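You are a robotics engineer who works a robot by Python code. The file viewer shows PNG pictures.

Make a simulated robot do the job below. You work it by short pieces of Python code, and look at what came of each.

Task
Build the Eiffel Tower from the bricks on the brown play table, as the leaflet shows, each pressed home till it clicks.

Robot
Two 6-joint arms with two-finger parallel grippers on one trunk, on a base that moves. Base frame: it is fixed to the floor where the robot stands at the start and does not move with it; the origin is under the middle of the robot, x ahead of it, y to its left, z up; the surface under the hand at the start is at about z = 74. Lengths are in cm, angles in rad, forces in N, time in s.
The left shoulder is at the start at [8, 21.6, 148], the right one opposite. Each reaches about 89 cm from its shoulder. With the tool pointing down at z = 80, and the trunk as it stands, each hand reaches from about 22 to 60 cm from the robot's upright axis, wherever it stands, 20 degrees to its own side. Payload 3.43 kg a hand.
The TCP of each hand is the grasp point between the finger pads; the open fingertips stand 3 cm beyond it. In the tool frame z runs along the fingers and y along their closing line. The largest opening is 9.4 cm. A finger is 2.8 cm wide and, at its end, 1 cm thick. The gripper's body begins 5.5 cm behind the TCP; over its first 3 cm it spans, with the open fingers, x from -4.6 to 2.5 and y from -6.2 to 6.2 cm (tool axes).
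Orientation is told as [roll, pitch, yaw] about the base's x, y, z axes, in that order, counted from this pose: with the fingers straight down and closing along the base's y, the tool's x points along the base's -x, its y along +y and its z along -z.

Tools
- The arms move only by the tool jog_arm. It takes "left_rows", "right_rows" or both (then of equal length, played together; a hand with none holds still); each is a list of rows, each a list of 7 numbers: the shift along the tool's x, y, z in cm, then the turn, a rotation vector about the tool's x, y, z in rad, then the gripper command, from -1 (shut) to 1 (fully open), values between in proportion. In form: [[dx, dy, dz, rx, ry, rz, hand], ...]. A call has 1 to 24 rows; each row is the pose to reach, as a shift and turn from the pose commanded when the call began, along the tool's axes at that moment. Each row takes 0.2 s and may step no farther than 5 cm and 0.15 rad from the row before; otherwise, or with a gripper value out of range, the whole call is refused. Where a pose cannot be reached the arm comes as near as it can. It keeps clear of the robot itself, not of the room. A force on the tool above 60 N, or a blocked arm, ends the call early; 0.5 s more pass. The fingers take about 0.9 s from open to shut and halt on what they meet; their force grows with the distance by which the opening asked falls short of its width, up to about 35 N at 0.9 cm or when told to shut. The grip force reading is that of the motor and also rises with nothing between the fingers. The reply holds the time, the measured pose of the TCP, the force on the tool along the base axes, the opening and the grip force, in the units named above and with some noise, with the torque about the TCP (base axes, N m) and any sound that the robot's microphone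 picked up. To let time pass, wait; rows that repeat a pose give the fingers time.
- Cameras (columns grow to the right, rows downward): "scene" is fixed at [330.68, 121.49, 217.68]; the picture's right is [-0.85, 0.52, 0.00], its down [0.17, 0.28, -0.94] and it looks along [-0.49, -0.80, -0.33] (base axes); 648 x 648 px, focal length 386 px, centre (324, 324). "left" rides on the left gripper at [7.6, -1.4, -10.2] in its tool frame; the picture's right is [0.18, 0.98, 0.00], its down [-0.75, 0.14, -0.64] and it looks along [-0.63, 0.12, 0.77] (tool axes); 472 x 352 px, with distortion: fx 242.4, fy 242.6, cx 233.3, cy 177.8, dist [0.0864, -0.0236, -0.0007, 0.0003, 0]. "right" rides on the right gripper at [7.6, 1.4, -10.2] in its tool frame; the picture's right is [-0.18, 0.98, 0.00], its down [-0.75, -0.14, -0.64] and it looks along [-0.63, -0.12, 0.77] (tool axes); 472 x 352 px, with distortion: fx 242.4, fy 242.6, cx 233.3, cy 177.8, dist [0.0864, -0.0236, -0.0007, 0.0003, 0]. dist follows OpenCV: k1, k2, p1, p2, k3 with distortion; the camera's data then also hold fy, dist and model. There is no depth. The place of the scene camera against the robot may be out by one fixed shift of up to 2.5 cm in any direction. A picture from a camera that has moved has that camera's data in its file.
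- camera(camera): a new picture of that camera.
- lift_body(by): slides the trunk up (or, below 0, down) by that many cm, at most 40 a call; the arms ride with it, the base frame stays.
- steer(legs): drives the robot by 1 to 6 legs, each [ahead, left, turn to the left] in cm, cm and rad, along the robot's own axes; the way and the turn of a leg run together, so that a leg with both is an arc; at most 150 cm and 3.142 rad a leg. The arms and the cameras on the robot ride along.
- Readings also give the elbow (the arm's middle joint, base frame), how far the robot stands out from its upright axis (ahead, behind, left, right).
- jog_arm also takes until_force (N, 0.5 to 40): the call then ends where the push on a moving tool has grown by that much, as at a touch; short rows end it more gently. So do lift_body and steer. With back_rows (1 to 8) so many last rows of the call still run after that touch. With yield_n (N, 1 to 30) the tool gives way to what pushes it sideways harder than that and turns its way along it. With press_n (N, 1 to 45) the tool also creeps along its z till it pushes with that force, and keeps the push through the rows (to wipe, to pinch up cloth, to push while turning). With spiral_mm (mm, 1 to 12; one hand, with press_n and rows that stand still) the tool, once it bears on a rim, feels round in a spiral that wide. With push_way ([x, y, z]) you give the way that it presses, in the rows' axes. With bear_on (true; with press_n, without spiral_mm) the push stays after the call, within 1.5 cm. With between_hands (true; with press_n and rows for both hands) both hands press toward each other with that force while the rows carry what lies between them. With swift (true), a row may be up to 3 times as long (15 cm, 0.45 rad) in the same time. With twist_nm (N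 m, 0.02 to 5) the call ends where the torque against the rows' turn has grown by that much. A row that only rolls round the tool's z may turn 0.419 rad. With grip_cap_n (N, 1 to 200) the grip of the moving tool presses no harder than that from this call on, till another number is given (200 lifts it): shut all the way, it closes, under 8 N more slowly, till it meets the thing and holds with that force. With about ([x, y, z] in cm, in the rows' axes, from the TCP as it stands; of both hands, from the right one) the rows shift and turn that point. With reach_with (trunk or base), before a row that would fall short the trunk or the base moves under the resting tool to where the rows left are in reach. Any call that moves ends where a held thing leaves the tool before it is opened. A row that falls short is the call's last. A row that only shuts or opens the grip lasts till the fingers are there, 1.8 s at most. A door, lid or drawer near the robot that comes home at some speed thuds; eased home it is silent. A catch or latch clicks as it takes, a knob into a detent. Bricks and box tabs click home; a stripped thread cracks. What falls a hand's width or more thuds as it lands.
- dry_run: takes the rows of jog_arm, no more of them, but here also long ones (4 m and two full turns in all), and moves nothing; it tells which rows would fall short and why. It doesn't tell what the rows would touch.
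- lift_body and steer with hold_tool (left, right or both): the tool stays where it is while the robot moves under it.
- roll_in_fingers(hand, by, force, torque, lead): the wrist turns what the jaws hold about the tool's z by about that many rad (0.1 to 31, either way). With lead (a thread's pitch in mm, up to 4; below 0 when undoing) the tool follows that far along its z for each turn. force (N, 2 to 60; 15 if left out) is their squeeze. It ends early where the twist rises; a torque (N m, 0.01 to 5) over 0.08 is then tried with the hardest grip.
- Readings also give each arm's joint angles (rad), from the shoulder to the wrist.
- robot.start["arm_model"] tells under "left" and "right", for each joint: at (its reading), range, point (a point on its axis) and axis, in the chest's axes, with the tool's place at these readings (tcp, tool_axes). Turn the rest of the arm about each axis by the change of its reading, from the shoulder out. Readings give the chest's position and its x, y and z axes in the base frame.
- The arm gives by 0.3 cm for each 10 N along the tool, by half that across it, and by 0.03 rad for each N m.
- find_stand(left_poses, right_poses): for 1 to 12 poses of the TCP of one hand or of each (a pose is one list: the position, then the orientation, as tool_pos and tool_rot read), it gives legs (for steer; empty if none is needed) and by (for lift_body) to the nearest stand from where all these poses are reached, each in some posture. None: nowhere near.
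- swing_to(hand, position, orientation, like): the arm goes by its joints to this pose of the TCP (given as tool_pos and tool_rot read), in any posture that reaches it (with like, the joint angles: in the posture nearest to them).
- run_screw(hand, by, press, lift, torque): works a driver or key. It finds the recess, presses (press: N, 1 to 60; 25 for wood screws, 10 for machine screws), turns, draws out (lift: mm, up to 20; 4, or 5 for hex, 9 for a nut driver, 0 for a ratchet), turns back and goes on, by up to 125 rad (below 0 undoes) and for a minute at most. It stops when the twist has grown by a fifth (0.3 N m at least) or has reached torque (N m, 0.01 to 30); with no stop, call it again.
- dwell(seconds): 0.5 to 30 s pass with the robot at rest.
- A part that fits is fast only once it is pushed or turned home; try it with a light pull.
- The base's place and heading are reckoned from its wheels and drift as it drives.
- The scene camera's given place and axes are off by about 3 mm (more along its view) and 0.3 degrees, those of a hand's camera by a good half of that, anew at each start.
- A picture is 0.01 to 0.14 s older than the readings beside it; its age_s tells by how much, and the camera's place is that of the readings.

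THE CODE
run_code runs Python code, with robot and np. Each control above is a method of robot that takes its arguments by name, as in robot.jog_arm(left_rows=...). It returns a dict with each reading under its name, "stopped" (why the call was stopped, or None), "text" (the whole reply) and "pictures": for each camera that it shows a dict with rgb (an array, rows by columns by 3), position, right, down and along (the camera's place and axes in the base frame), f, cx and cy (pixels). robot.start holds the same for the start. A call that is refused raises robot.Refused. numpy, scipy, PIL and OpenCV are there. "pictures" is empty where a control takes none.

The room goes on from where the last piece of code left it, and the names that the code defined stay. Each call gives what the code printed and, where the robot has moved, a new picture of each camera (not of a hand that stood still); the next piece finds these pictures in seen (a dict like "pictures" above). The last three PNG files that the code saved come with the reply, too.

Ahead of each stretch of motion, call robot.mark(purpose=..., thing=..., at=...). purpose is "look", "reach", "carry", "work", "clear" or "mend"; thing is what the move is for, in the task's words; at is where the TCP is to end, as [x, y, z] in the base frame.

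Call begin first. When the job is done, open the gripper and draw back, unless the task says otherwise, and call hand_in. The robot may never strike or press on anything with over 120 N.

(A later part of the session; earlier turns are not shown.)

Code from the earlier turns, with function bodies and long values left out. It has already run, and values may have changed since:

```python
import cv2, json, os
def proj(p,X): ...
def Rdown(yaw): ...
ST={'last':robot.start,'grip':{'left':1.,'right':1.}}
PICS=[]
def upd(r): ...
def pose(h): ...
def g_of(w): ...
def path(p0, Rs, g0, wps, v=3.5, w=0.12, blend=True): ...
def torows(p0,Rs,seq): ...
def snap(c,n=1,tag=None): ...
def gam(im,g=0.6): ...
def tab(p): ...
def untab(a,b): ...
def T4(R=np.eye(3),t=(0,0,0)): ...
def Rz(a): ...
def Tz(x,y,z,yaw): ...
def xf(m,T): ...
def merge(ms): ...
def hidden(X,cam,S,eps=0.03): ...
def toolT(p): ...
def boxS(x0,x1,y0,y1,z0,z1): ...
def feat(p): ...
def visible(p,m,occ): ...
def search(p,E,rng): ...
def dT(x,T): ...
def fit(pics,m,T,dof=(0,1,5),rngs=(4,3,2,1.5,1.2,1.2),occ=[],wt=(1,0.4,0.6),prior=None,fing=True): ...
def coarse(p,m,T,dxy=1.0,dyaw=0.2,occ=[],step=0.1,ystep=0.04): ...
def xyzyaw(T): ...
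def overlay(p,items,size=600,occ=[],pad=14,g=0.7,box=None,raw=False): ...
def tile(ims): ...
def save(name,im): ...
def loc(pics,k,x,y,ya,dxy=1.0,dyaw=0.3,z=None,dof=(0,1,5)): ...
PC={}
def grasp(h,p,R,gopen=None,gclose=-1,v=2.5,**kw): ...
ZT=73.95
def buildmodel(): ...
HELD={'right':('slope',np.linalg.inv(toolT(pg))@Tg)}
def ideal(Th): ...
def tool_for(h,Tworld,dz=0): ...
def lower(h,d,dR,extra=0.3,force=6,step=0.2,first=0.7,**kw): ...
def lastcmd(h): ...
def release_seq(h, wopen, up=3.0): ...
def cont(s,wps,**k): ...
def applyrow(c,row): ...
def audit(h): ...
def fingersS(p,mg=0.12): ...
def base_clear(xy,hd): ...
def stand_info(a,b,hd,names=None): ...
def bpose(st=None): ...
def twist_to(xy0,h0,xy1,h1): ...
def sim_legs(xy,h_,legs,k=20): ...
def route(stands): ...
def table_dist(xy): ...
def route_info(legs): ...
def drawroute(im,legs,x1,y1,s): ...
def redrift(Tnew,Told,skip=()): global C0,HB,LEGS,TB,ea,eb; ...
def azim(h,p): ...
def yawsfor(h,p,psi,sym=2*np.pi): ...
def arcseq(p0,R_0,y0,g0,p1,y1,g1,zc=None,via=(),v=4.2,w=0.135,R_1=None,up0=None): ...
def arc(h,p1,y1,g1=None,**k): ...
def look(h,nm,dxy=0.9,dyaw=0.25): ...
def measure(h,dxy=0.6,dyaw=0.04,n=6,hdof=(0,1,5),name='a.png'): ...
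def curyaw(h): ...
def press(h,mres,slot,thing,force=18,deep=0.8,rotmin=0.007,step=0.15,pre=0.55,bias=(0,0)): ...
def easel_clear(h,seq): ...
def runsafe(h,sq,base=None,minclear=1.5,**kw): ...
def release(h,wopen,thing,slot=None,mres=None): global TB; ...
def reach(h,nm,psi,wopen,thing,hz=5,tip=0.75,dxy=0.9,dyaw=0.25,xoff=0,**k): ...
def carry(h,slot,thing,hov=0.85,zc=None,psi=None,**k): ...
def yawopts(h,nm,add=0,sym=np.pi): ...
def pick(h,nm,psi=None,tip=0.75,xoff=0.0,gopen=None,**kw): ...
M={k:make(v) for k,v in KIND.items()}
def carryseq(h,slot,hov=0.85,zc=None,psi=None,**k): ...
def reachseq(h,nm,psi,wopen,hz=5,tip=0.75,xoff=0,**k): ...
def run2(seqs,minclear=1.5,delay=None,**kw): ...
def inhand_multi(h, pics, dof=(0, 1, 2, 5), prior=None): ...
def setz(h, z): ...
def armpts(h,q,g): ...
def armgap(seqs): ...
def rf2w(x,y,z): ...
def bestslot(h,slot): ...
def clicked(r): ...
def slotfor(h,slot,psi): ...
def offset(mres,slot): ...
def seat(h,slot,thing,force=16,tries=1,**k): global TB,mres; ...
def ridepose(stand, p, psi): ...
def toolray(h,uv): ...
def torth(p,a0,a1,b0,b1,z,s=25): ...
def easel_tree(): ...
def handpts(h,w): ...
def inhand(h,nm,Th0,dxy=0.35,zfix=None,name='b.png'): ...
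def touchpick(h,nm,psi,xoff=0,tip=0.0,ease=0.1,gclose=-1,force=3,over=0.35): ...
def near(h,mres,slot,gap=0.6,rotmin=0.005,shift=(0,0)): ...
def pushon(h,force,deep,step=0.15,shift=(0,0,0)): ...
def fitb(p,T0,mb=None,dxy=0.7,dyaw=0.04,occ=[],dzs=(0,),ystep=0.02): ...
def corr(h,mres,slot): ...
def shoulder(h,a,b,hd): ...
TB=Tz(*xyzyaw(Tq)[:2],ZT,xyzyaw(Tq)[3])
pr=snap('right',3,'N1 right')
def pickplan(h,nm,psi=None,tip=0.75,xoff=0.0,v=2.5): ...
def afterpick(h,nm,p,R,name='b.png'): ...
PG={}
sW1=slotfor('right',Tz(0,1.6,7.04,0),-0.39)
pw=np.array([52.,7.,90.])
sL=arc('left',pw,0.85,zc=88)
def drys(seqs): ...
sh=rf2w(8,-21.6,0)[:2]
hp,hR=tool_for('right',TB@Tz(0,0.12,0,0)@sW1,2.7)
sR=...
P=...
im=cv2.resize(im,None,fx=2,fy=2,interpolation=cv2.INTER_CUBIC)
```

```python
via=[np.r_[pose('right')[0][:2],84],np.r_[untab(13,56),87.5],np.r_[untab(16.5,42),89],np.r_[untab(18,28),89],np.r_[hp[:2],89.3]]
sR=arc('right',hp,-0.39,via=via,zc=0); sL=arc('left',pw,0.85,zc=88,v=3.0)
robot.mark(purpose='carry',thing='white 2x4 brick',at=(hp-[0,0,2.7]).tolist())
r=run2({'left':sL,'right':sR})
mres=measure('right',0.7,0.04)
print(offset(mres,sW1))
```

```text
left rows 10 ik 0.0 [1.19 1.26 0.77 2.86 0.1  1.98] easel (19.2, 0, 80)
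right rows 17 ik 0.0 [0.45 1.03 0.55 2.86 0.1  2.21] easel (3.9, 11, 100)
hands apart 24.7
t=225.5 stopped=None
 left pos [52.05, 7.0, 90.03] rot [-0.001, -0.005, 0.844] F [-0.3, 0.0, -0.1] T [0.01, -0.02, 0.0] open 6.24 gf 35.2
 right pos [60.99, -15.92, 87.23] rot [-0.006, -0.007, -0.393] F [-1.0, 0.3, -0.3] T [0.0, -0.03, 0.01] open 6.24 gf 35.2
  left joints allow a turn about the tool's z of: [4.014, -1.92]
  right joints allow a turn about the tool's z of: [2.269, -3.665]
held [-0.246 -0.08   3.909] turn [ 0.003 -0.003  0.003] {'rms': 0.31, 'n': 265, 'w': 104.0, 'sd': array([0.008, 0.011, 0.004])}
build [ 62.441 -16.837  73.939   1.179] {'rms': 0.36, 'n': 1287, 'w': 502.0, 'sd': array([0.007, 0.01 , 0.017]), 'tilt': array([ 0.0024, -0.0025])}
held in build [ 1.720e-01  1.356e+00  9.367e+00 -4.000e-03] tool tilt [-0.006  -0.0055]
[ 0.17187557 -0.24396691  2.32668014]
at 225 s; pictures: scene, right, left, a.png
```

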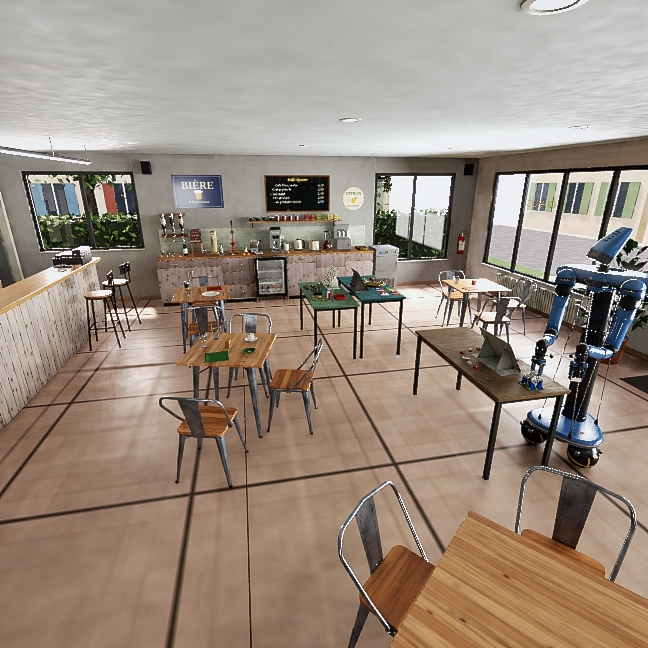

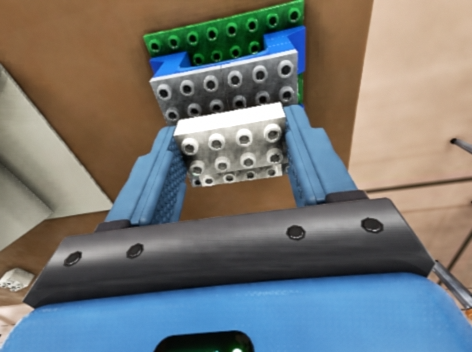

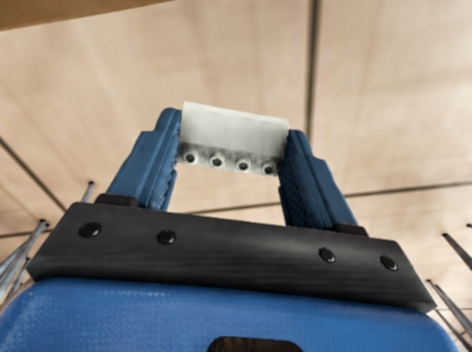

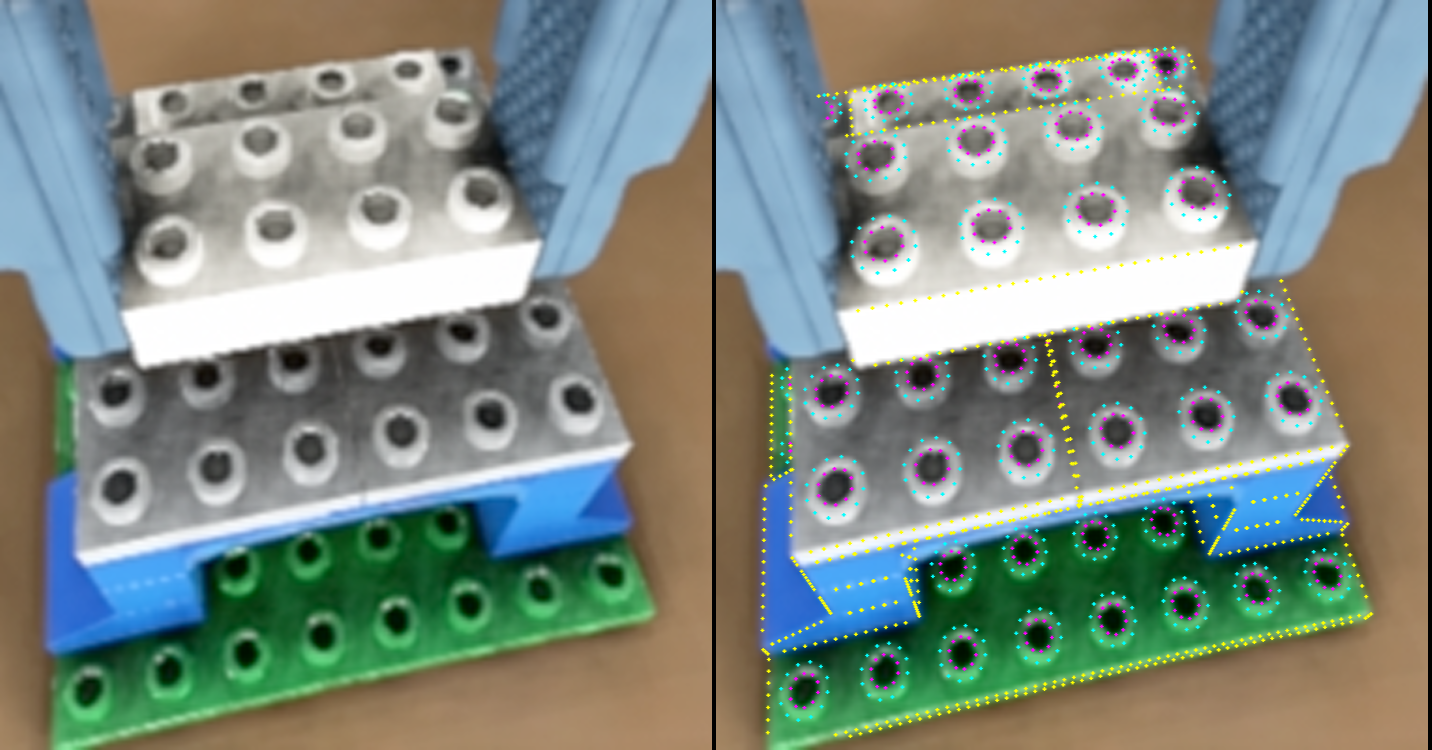

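```python
Th,_=inhand_multi('right',[PG['right'],mres[0]],(0,1,2,5))
r=near('right',mres,sW1,gap=0.6,shift=(0,0.12)); TB=mres[3]
mres=measure('right',0.4,0.02); print(offset(mres,sW1))
```

```text
in hand [-0.267 -0.086  3.944] turn [ 0.003 -0.003  0.003] {'rms': 0.3, 'n': 530, 'w': 216.0, 'sd': array([0.02 , 0.009, 0.032, 0.003])}
near [-0.396 -0.045 -2.326] [0.0079 0.     0.    ]
t=227.0 stopped=None
 right pos [60.69, -15.85, 85.57] rot [0.005, 0.001, -0.393] F [0.7, 0.1, -1.0] T [-0.01, 0.02, 0.06] open 6.24 gf 35.2
  right joints allow a turn about the tool's z of: [2.269, -3.665]
held [-0.247 -0.082  3.909] turn [ 0.003 -0.003  0.004] {'rms': 0.33, 'n': 265, 'w': 101.0, 'sd': array([0.009, 0.011, 0.004])}
build [ 62.526 -16.693  73.92    1.179] {'rms': 0.34, 'n': 1218, 'w': 494.0, 'sd': array([0.007, 0.01 , 0.016]), 'tilt': array([ 0.0014, -0.0031])}
held in build [ 1.300e-01  1.744e+00  7.800e+00 -4.000e-03] tool tilt [0.0036 0.0012]
[0.12953188 0.14440771 0.7598313 ]
at 227 s; pictures: scene, right, a.png
```

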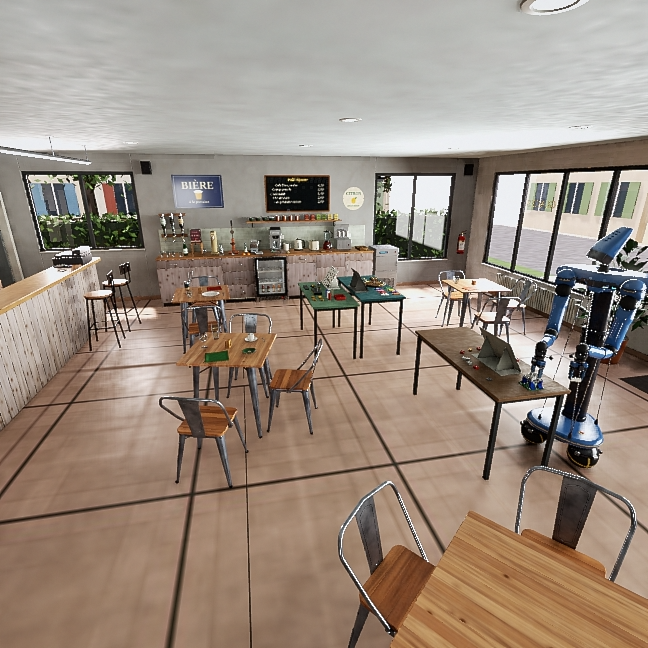

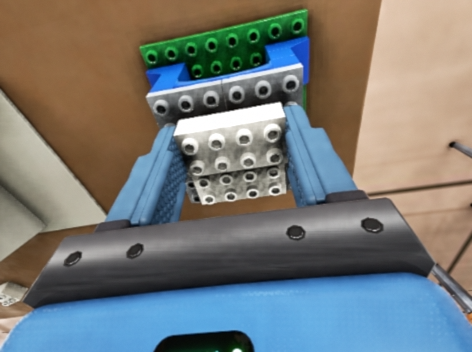

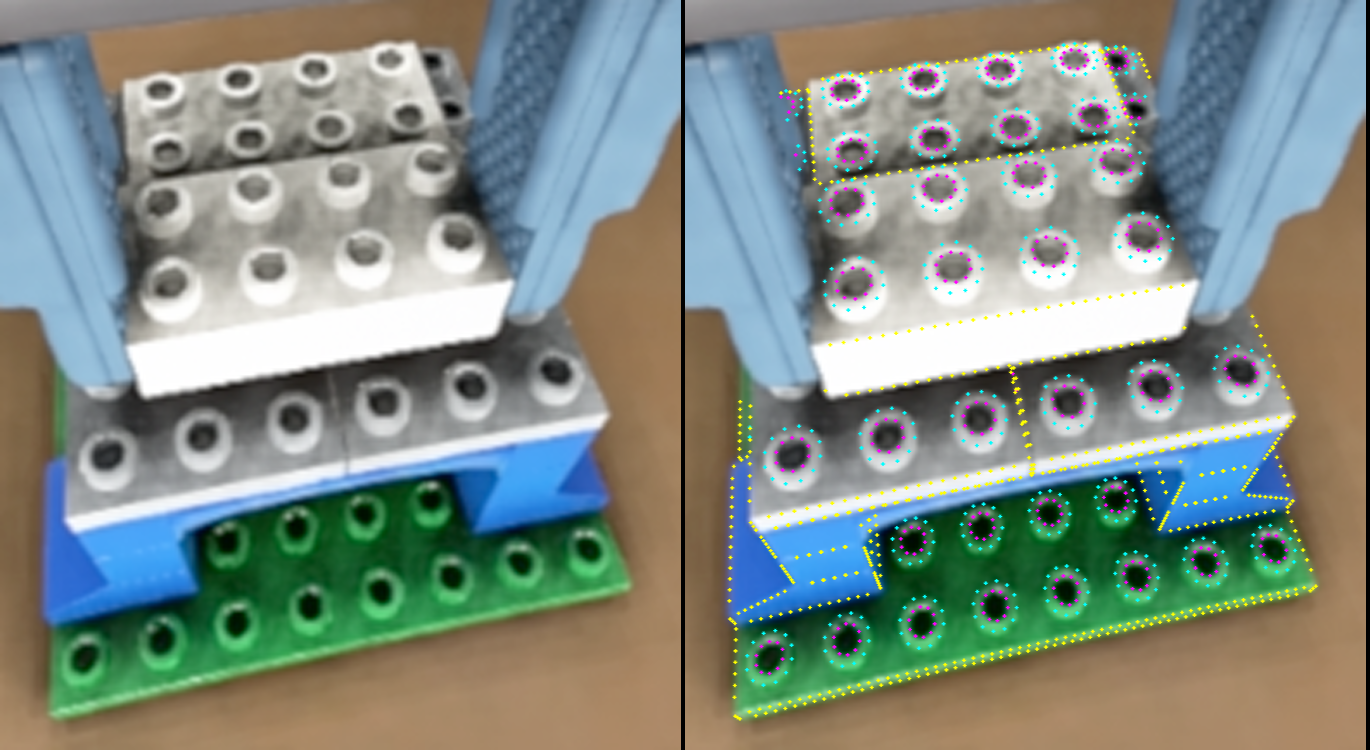

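```python
setz('right',3.96); TB=mres[3]; mres=measure('right',0.3,0.02); print(offset(mres,sW1))
r=press('right',mres,sW1,'white 2x4 brick',force=38,deep=1.7); TB=mres[3]; mres=measure('right',0.4,0.02); print('OFFSET',offset(mres,sW1).round(3),clicked(r))
```

```text
held [-0.284 -0.088  3.96 ] turn [ 0.003 -0.003  0.004] {'rms': 0.35, 'n': 265, 'w': 97.0, 'sd': array([0.009, 0.011, 0.005])}
build [ 62.526 -16.693  73.921   1.179] {'rms': 0.35, 'n': 1218, 'w': 494.0, 'sd': array([0.007, 0.01 , 0.016]), 'tilt': array([ 0.0014, -0.0031])}
held in build [ 1.240e-01  1.708e+00  7.748e+00 -4.000e-03] tool tilt [0.0036 0.0012]
[0.12415994 0.1076888  0.70786613]
shift [ 0.054 -0.155 -0.708] turn [0. 0. 0.]
t=230.5 stopped=None
 right pos [60.74, -16.03, 84.87] rot [0.006, -0.001, -0.391] F [-5.0, -2.8, 37.1] T [-0.09, 0.34, 0.02] open 6.24 gf 35.1
  right joints allow a turn about the tool's z of: [2.269, -3.665]
  heard: click
seat [ 60.74 -16.    84.86]
held [-0.277 -0.088  3.96 ] turn [ 0.003 -0.003  0.004] {'rms': 0.34, 'n': 265, 'w': 100.0, 'sd': array([0.008, 0.011, 0.004])}
build [ 62.312 -16.828  73.975   1.179] {'rms': 0.35, 'n': 1180, 'w': 477.0, 'sd': array([0.007, 0.009, 0.017]), 'tilt': array([ 0.0017, -0.0018])}
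held in build [-1.000e-03  1.606e+00  7.046e+00 -4.000e-03] tool tilt [ 0.0053 -0.001 ]
OFFSET [-0.001  0.006  0.006] True
at 231 s; pictures: scene, right, left, a.png
```

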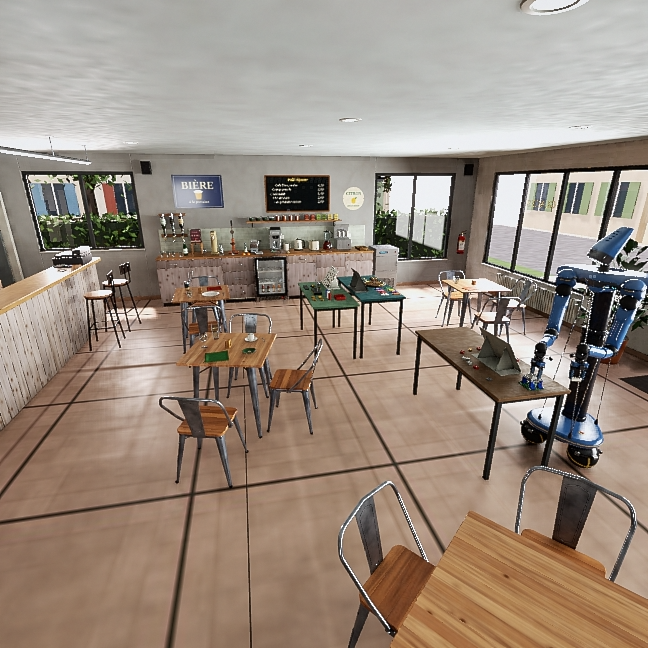

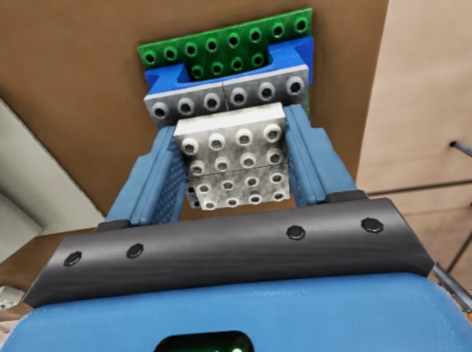

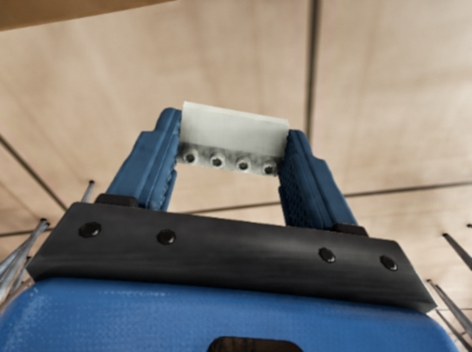

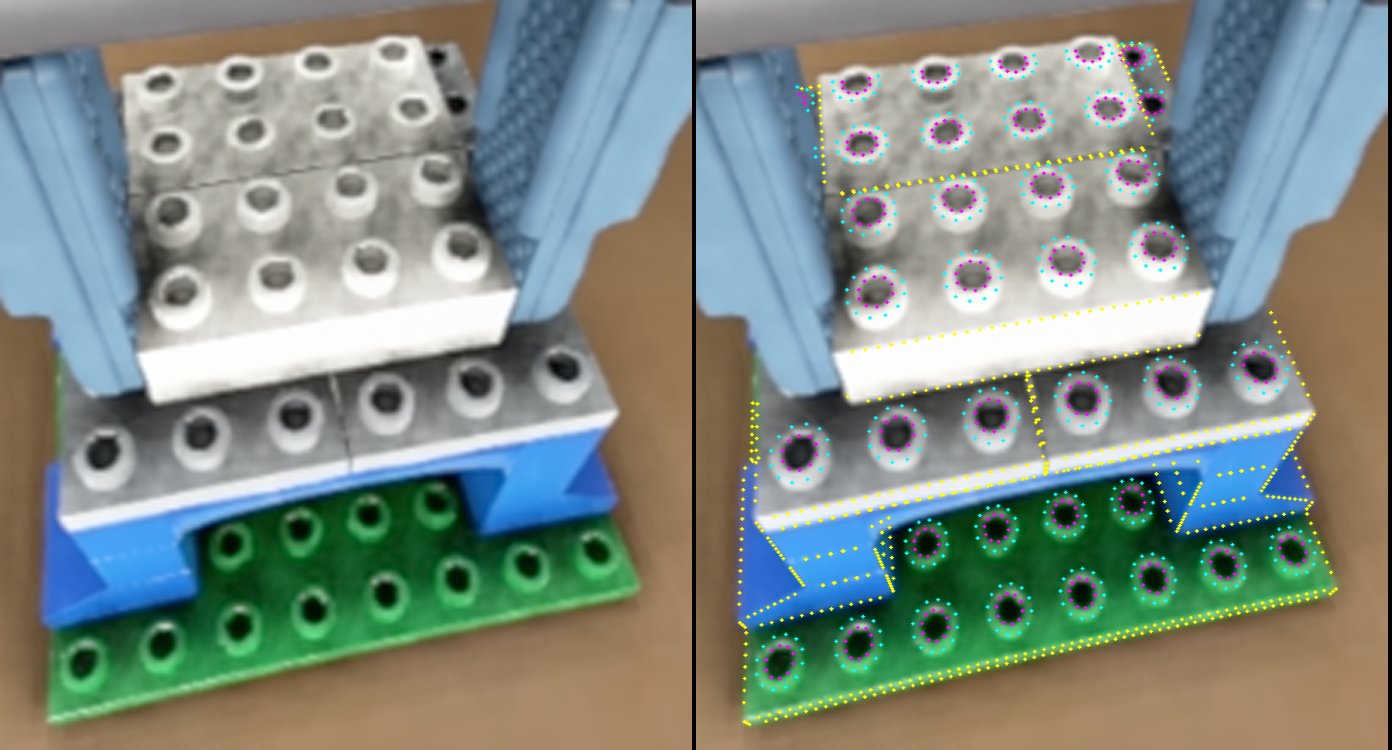

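```python
r=release('right',7.7,'white 2x4 brick',sW1,mres)
pl2=snap('left',6,'WS1 held'); Th,_=inhand_multi('left',[PG['left'],pl2],(0,1,2,5)); Th,_=inhand_multi('left',[pl2],(0,1,2,5)); Th,_=inhand_multi('left',[PG['left'],pl2],(0,1,2,3,4,5))
def reyaw(h,seq,fn,gfn=None,v=4.2,w=0.135):
    p0,Rs=pose(h); wps=[(p,Rdown(fn(p)),g if gfn is None else gfn(p)) for p,R,g in seq]
    return path(p0,Rs,ST['grip'][h],wps,v=v,w=w)
# the grey 4x4 and its neighbours from the earlier pictures
for i in (90,13,6,5,3):
    p=PICS[i]; print(i,p['tag'],proj(p,np.array([np.r_[untab(13.6,81.2),ZT]])).round(0))
print(untab(13.6,81.2))
```

```text
t=231.6 stopped=None
 right pos [60.68, -16.15, 84.5] rot [0.002, 0.0, -0.391] F [-0.1, 0.3, 0.0] T [0.02, 0.01, 0.03] open 7.72 gf 0.1
  right joints allow a turn about the tool's z of: [2.269, -3.665]
in hand [-0.189  0.027  3.714] turn [-0.004 -0.004 -0.004] {'rms': 0.27, 'n': 416, 'w': 166.0, 'sd': array([0.023, 0.013, 0.037, 0.003])}
in hand [-0.234  0.037  3.785] turn [-0.004 -0.004 -0.002] {'rms': 0.25, 'n': 208, 'w': 79.0, 'sd': array([0.032, 0.019, 0.055, 0.005])}
in hand [-0.184  0.019  3.725] turn [ 0.002  0.005 -0.   ] {'rms': 0.27, 'n': 416, 'w': 167.0, 'sd': array([0.024, 0.026, 0.04 , 0.016, 0.01 , 0.011])}
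90 W1 hover [[140. 189.]]
13 B4 hover [[276. 163.]]
6 survey3 [[150. 153.]]
5 survey2 [[  -0. -112.]]
3 survey [[-154. -445.]]
[ 27.43548946 -78.18524517]
at 232 s; pictures: scene, right, left
```

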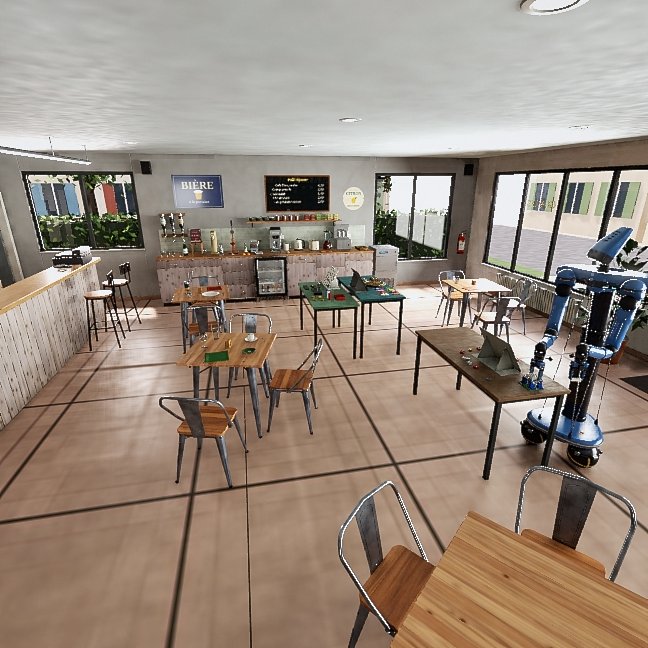

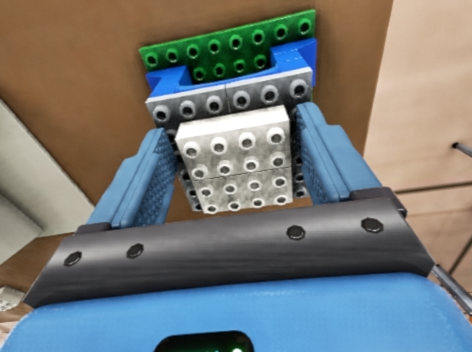

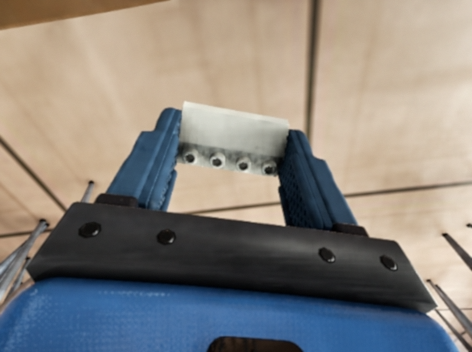

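```python
setz('left',3.78)
p=PICS[13]; x,y=untab(13.6,81.2)
T,info=loc(p,'p44',x,y,0.1,2.0,0.4); print(xyzyaw(T),info,tab(T[:2,3]))
save('a.png',overlay(p,[(M['p44'],T)],400,raw=True,pad=60))
PC['P44']=('p44',Tz(x,y,ZT,xyzyaw(T)[3]))
sWS1=Tz(-1.6,0,8.96,np.pi)
psi=xyzyaw(PC['P44'][1])[3]; psi=psi+np.pi/2*np.round((-1.47-psi)/(np.pi/2)); print(psi)
pt=np.r_[x,y,ZT+3+6.5]
via=[np.r_[pose('right')[0][:2],89.7],np.r_[untab(18,28),89.3],np.r_[untab(16.5,42),89],np.r_[untab(14.2,56),88.3],np.r_[untab(13.3,72),87]]
s0=arc('right',pt,curyaw('right'),g_of(8.6),via=via,zc=0)
y0=curyaw('right'); fn=lambda q:y0+(psi-y0)*np.clip((tab(q)[1]-52)/(81.2-52),0,1)
sR=reyaw('right',s0,fn)
sL=carryseq('left',sWS1,hov=0.9,zc=90)
sLd=[(*pose('left'),-1)]*3+sL
print(len(sR),len(sLd),armgap({'left':sLd,'right':sR}),easel_clear('right',sR),easel_clear('left',sL),drys({'left':sLd,'right':sR}))
```

```text
[ 29.44710282 -78.49701843  73.95         0.14779873] {'rms': 0.38, 'n': 170, 'w': 51.0, 'sd': array([0.017, 0.038, 0.009])} [15.58860577 80.76498508]
-1.4229975918027091
left yaw 0.84 1.18
20 11 (8.2, 0, (np.int64(112), np.int64(112))) (3.2, 17, 103) (7.8, 7, 112) every row is in reach
at 232 s; pictures: scene, a.png
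```

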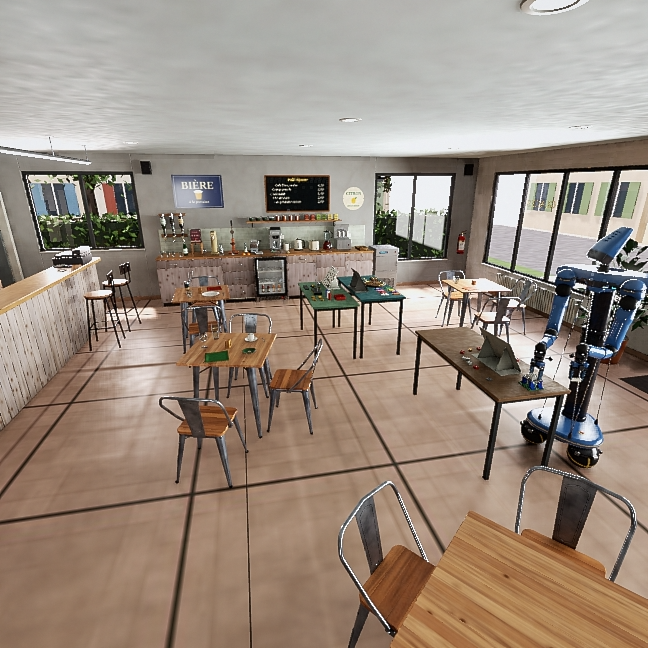

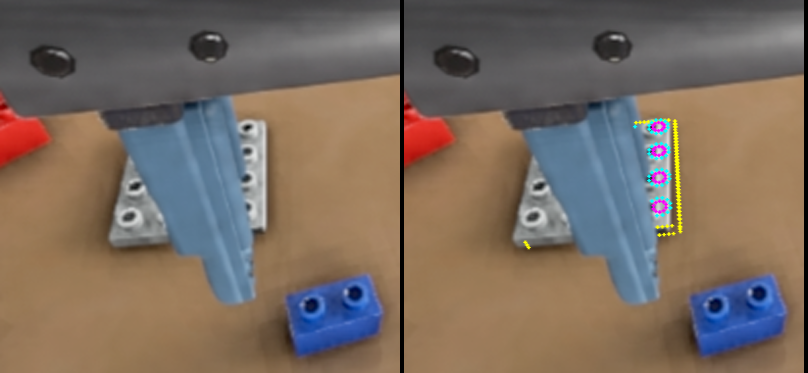

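```python
via=[np.r_[pose('right')[0][:2],89.7],np.r_[untab(18,28),89.3],np.r_[untab(16.5,42),89],np.r_[untab(13.8,56),88.0],np.r_[untab(11.5,72),86.5]]
s0=arc('right',pt,curyaw('right'),g_of(8.6),via=via,zc=0); psi=-1.45
sR=reyaw('right',s0,fn)
hp,hR=tool_for('left',TB@sWS1,0)
robot.mark(purpose='carry',thing='white slope',at=hp.tolist())
r=run2({'left':sL,'right':sR},delay={'left':3})
mres=measure('left',0.7,0.04); print(offset(mres,sWS1))
kind,T=PC['P44']; pk=snap('right',5,'P44 hover'); x,y,z,ya=xyzyaw(T)
T,info=loc(pk,kind,x,y,ya,1.4,0.2); print(xyzyaw(T).round(3),info); PC['P44']=(kind,T); save('b.png',overlay(pk,[(M[kind],T)],450,raw=True))
```

```text
left rows 11 ik 0.0 [1.21 1.27 0.75 2.86 0.1  1.23] easel (7.8, 10, 112)
right rows 20 ik 0.0 [0.46 1.04 0.55 2.86 0.1  2.32] easel (3.6, 4, 100)
hands apart 24.9
t=236.2 stopped=None
 left pos [61.53, -18.37, 87.56] rot [-0.003, -0.001, 1.179] F [0.1, -0.3, 0.4] T [0.02, 0.0, 0.01] open 6.24 gf 34.3
 right pos [27.45, -77.95, 83.56] rot [0.0, 0.003, -1.453] F [1.0, 0.4, 0.2] T [0.03, -0.01, 0.0] open 8.55 gf 0.1
  left joints allow a turn about the tool's z of: [4.712, -1.222]
  right joints allow a turn about the tool's z of: [2.793, -2.967]
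held [-0.241  0.032  3.78 ] turn [-0.004 -0.004 -0.004] {'rms': 0.27, 'n': 208, 'w': 85.0, 'sd': array([0.018, 0.011, 0.005])}
build [ 62.684 -16.556  74.06    1.18 ] {'rms': 0.41, 'n': 1224, 'w': 444.0, 'sd': array([0.011, 0.009, 0.019]), 'tilt': array([ 0.003 , -0.0044])}
held in build [-1.822  0.328  9.716 -3.138] tool tilt [-0.0061  0.0006]
[-0.22244384  0.32820607  0.75605154]
[ 27.217 -78.64   73.95    0.094] {'rms': 0.31, 'n': 506, 'w': 203.0, 'sd': array([0.009, 0.007, 0.003])}
at 236 s; pictures: scene, right, left, a.png, b.png
```

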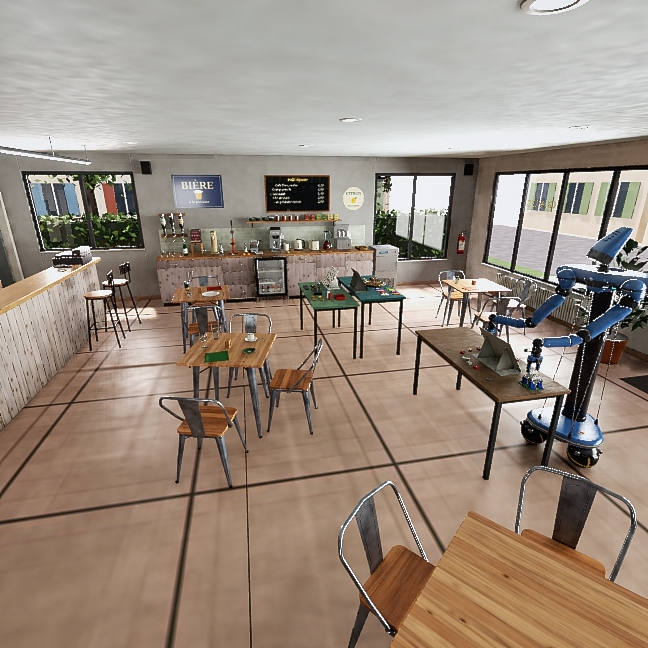

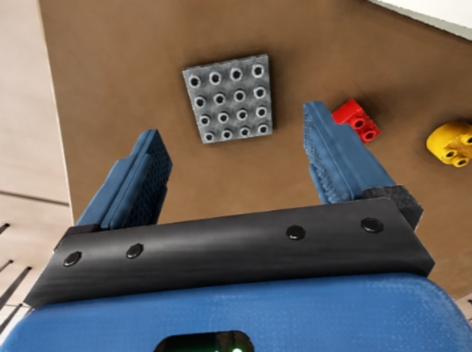

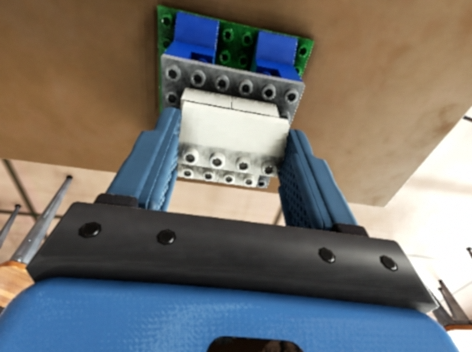

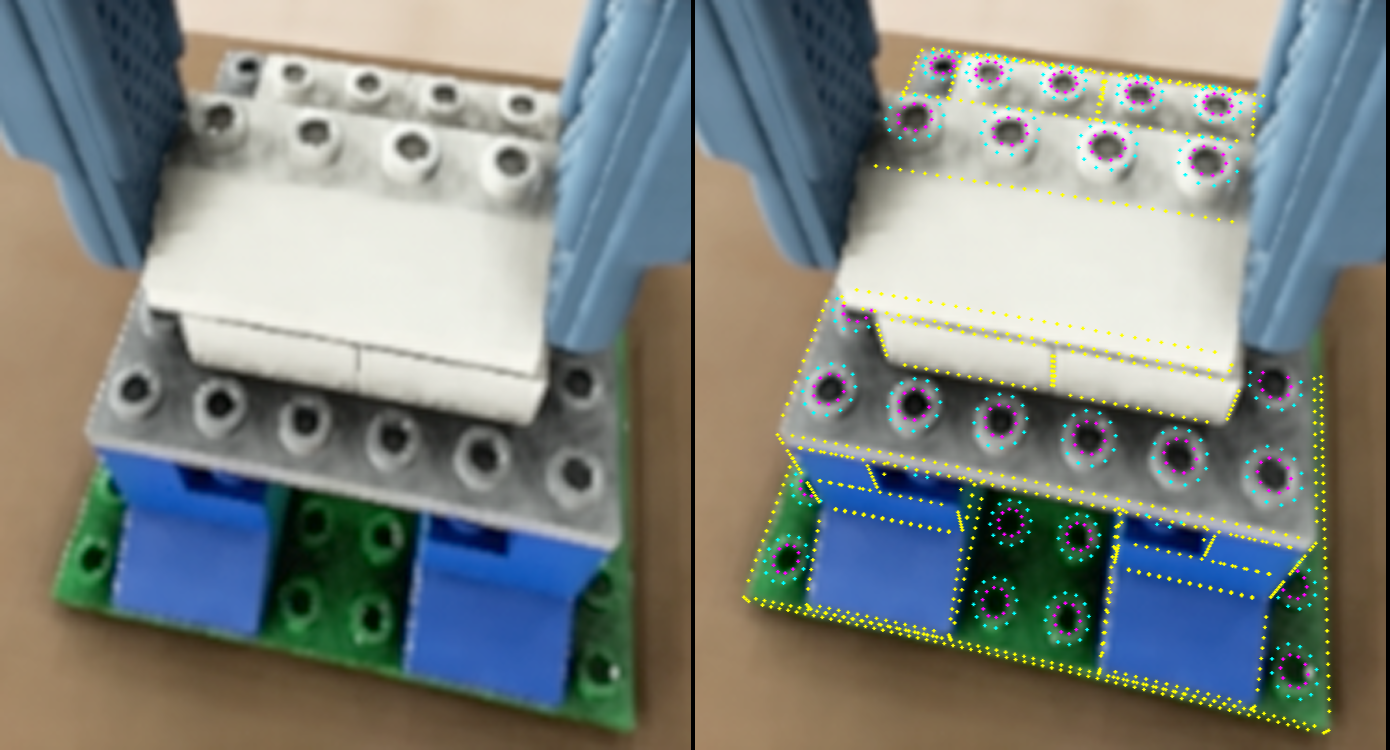

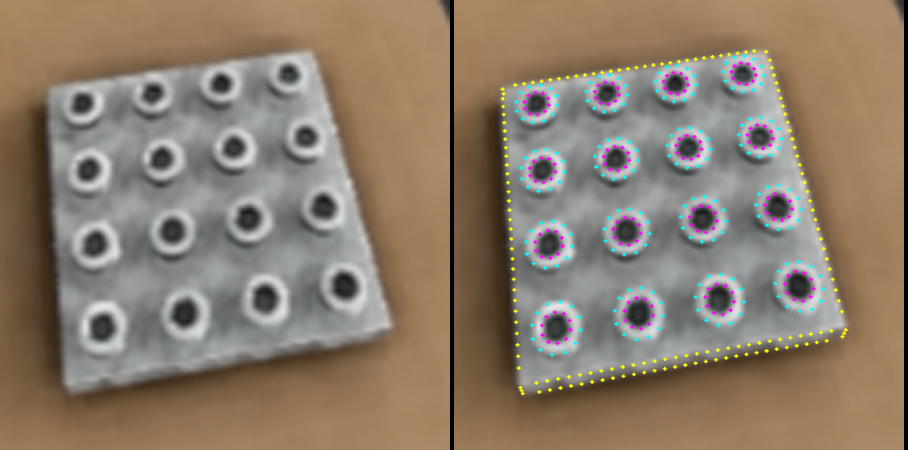

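```python
PK44=pk
robot.mark(purpose='carry',thing='white slope',at=(pose('left')[0]+corr('left',mres,sWS1)[0]).tolist())
near('left',mres,sWS1); TB=mres[3]; mres=measure('left',0.4,0.02); print(offset(mres,sWS1))
Th,_=inhand_multi('left',[PG['left'],pl2,mres[0]],(0,1,2,5))
```

```text
near [ 0.391  0.083 -0.754] [0. 0. 0.]
t=236.9 stopped=None
 left pos [61.92, -18.4, 87.34] rot [-0.003, -0.001, 1.179] F [0.3, -0.1, -0.1] T [0.03, -0.01, -0.01] open 6.24 gf 35.2
  left joints allow a turn about the tool's z of: [4.712, -1.222]
held [-0.227  0.056  3.78 ] turn [-0.004 -0.004 -0.003] {'rms': 0.27, 'n': 208, 'w': 85.0, 'sd': array([0.019, 0.011, 0.005])}
build [ 62.701 -16.547  74.124   1.18 ] {'rms': 0.42, 'n': 1205, 'w': 432.0, 'sd': array([0.011, 0.009, 0.02 ]), 'tilt': array([-0.0016, -0.0053])}
held in build [-1.701 -0.058  9.552 -3.14 ] tool tilt [-0.0074  0.0005]
[-0.10084679 -0.05843106  0.5923888 ]
in hand [-0.192  0.029  3.72 ] turn [-0.004 -0.004 -0.003] {'rms': 0.26, 'n': 624, 'w': 254.0, 'sd': array([0.018, 0.011, 0.029, 0.003])}
at 237 s; pictures: scene, left, a.png
```

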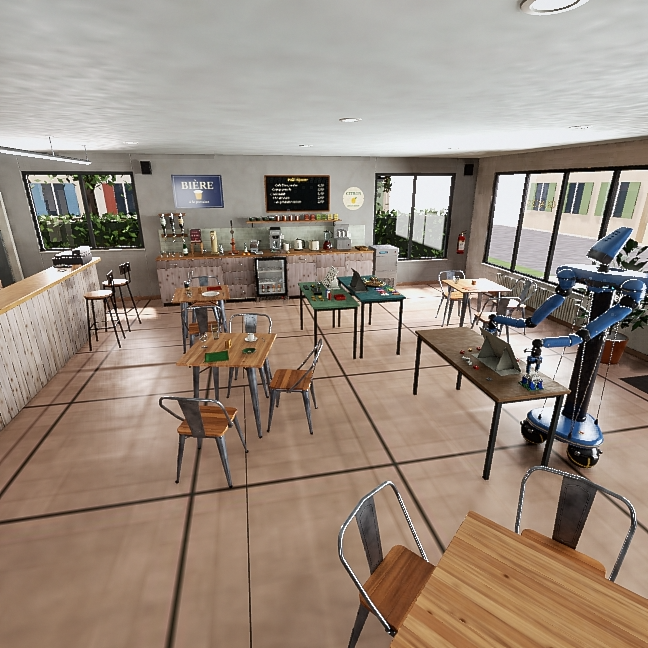

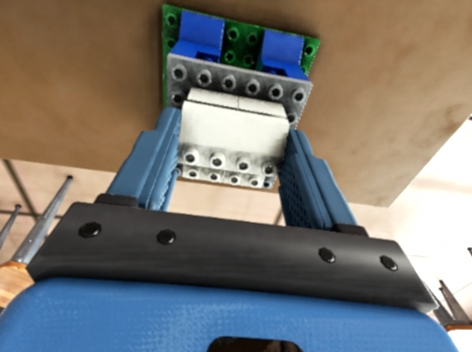

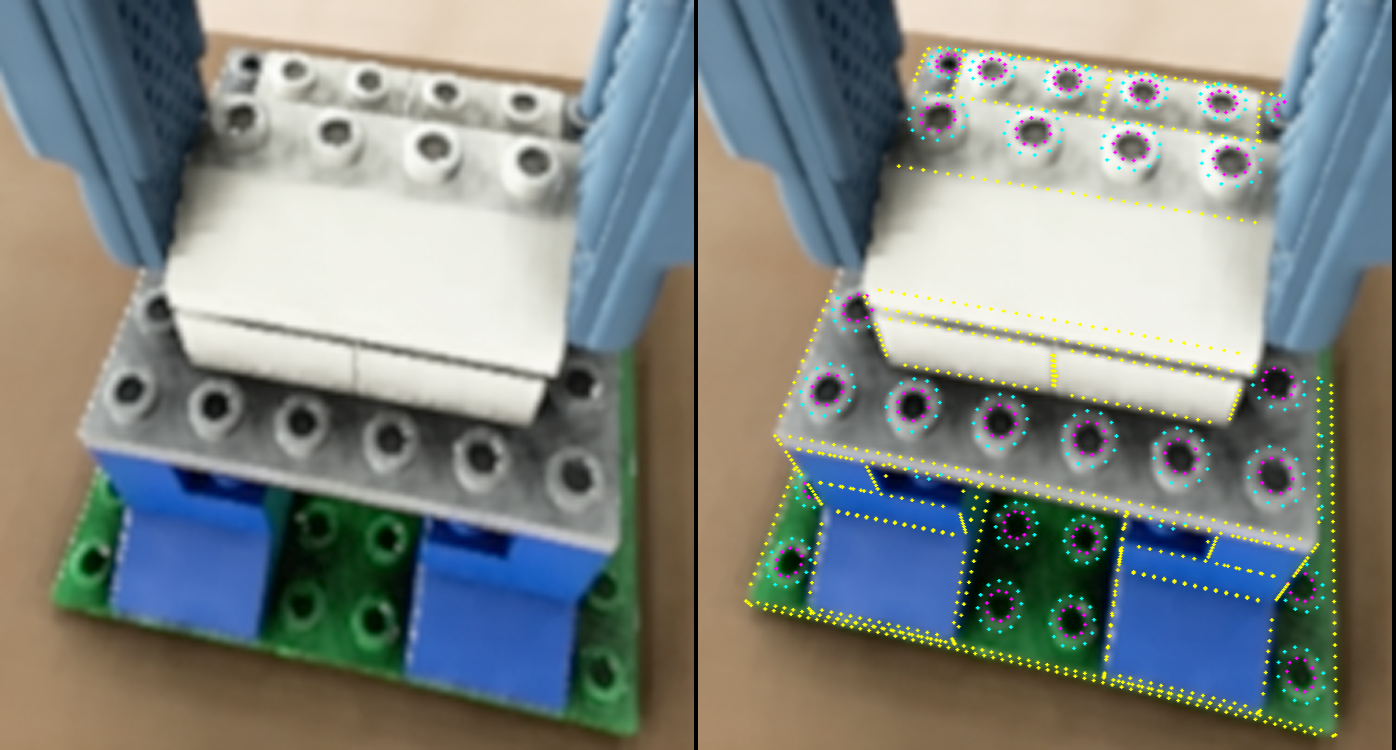

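```python
r=press('left',mres,sWS1,'white slope',force=38,deep=1.7); TB=mres[3]; mres=measure('left',0.4,0.02); print('OFFSET',offset(mres,sWS1).round(3),clicked(r))
```

```text
shift [-0.012  0.115 -0.593] turn [0. 0. 0.]
t=240.5 stopped=None
 left pos [62.08, -18.44, 86.79] rot [-0.003, -0.002, 1.182] F [-4.6, 5.8, 30.9] T [0.2, 0.37, 0.03] open 6.24 gf 34.6
  left joints allow a turn about the tool's z of: [4.712, -1.222]
  heard: click
seat [ 61.91 -18.29  86.75]
held [-0.236  0.06   3.78 ] turn [-0.004 -0.004 -0.005] {'rms': 0.34, 'n': 208, 'w': 56.0, 'sd': array([0.019, 0.013, 0.006])}
build [ 62.759 -16.74   73.959   1.18 ] {'rms': 0.42, 'n': 1216, 'w': 416.0, 'sd': array([0.01 , 0.008, 0.019]), 'tilt': array([-0.0002, -0.0034])}
held in build [-1.58   0.027  8.913 -3.136] tool tilt [-0.0048  0.0004]
OFFSET [ 0.02   0.027 -0.047] True
at 241 s; pictures: scene, left, a.png
```

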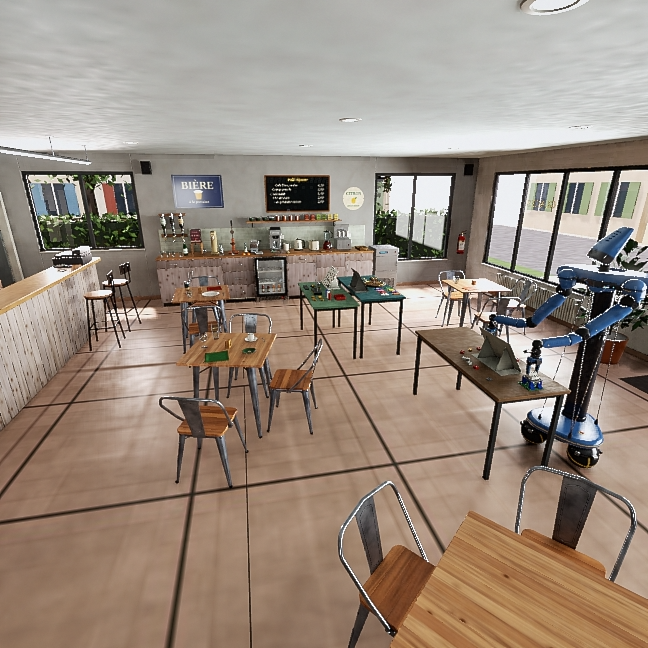

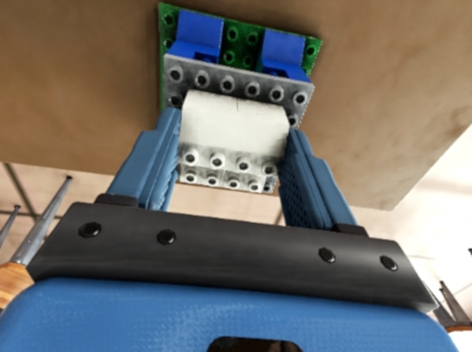

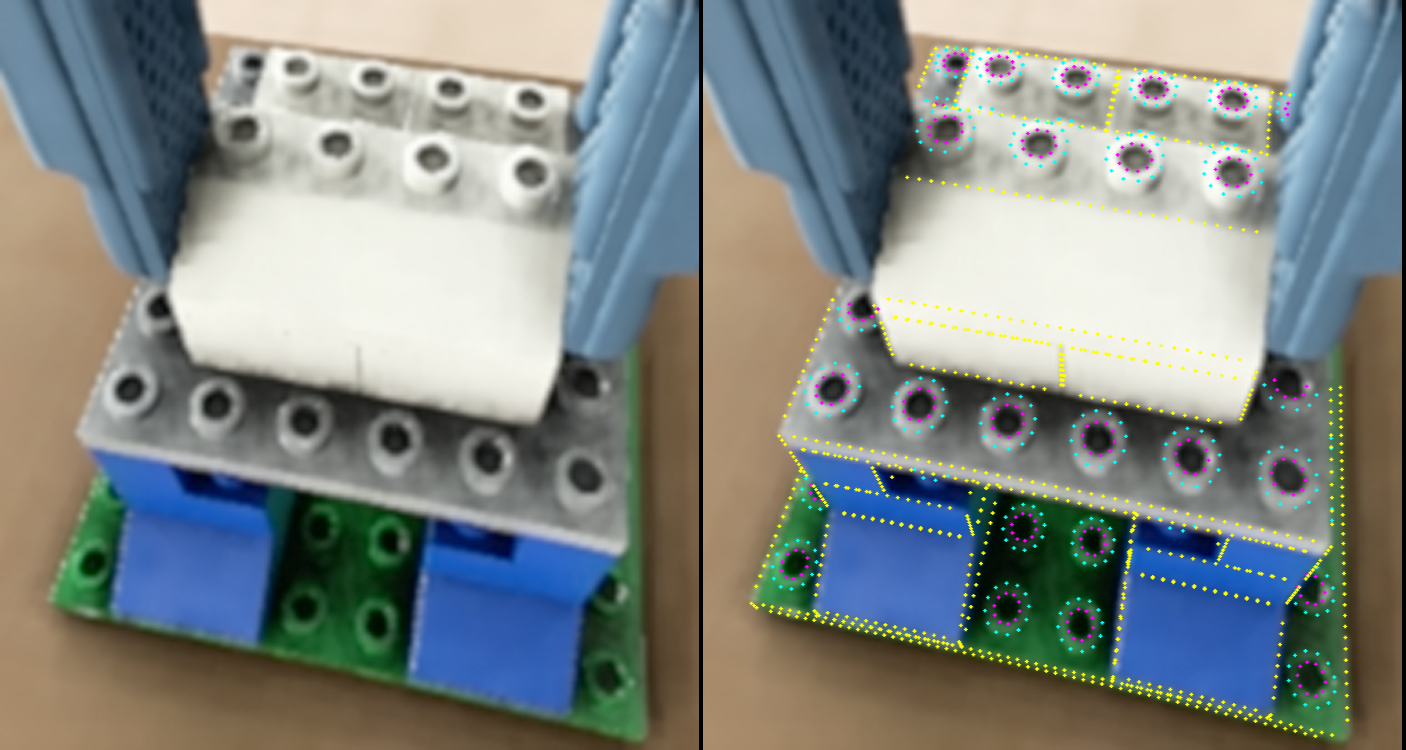

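```python
r=release('left',7.7,'white slope',sWS1,mres)
ya=xyzyaw(PC['P44'][1])[3]; psi=ya-np.pi/2
robot.mark(purpose='reach',thing='grey 4x4 plate',at=np.r_[PC['P44'][1][:2,3],ZT+3].tolist())
r,Th0=touchpick('right','P44',psi)
pg,Th,Tf=inhand('right','P44',Th0); PG['right']=pg; HELD['right']=('p44',Th)
```

```text
t=241.5 stopped=None
 left pos [62.01, -18.25, 86.35] rot [-0.003, -0.002, 1.182] F [-0.5, 0.3, -0.5] T [-0.01, 0.01, 0.0] open 7.75 gf 0.1
  left joints allow a turn about the tool's z of: [4.712, -1.222]
t=246.8 stopped=None
 right pos [27.53, -78.55, 77.19] rot [0.001, -0.001, -1.474] F [0.3, 0.2, 1.0] T [0.0, 0.02, -0.01] open 6.26 gf 34.5
  right joints allow a turn about the tool's z of: [2.793, -3.142]
  a touch in row 10; it went on from row 11: 
in hand [-0.086 -0.091  3.207] turn [0.    0.001 0.006] {'rms': 0.3, 'n': 473, 'w': 192.0, 'sd': array([0.008, 0.013, 0.024, 0.002])}
in hand [-0.088 -0.091  3.21 ] turn [-0.001  0.     0.006] {'rms': 0.3, 'n': 473, 'w': 192.0, 'sd': array([0.01 , 0.019, 0.03 , 0.006, 0.008, 0.004])}
world z 73.95 tool cam [ 27.34 -78.54  77.16]
at 247 s; pictures: scene, right, left, b.png
```

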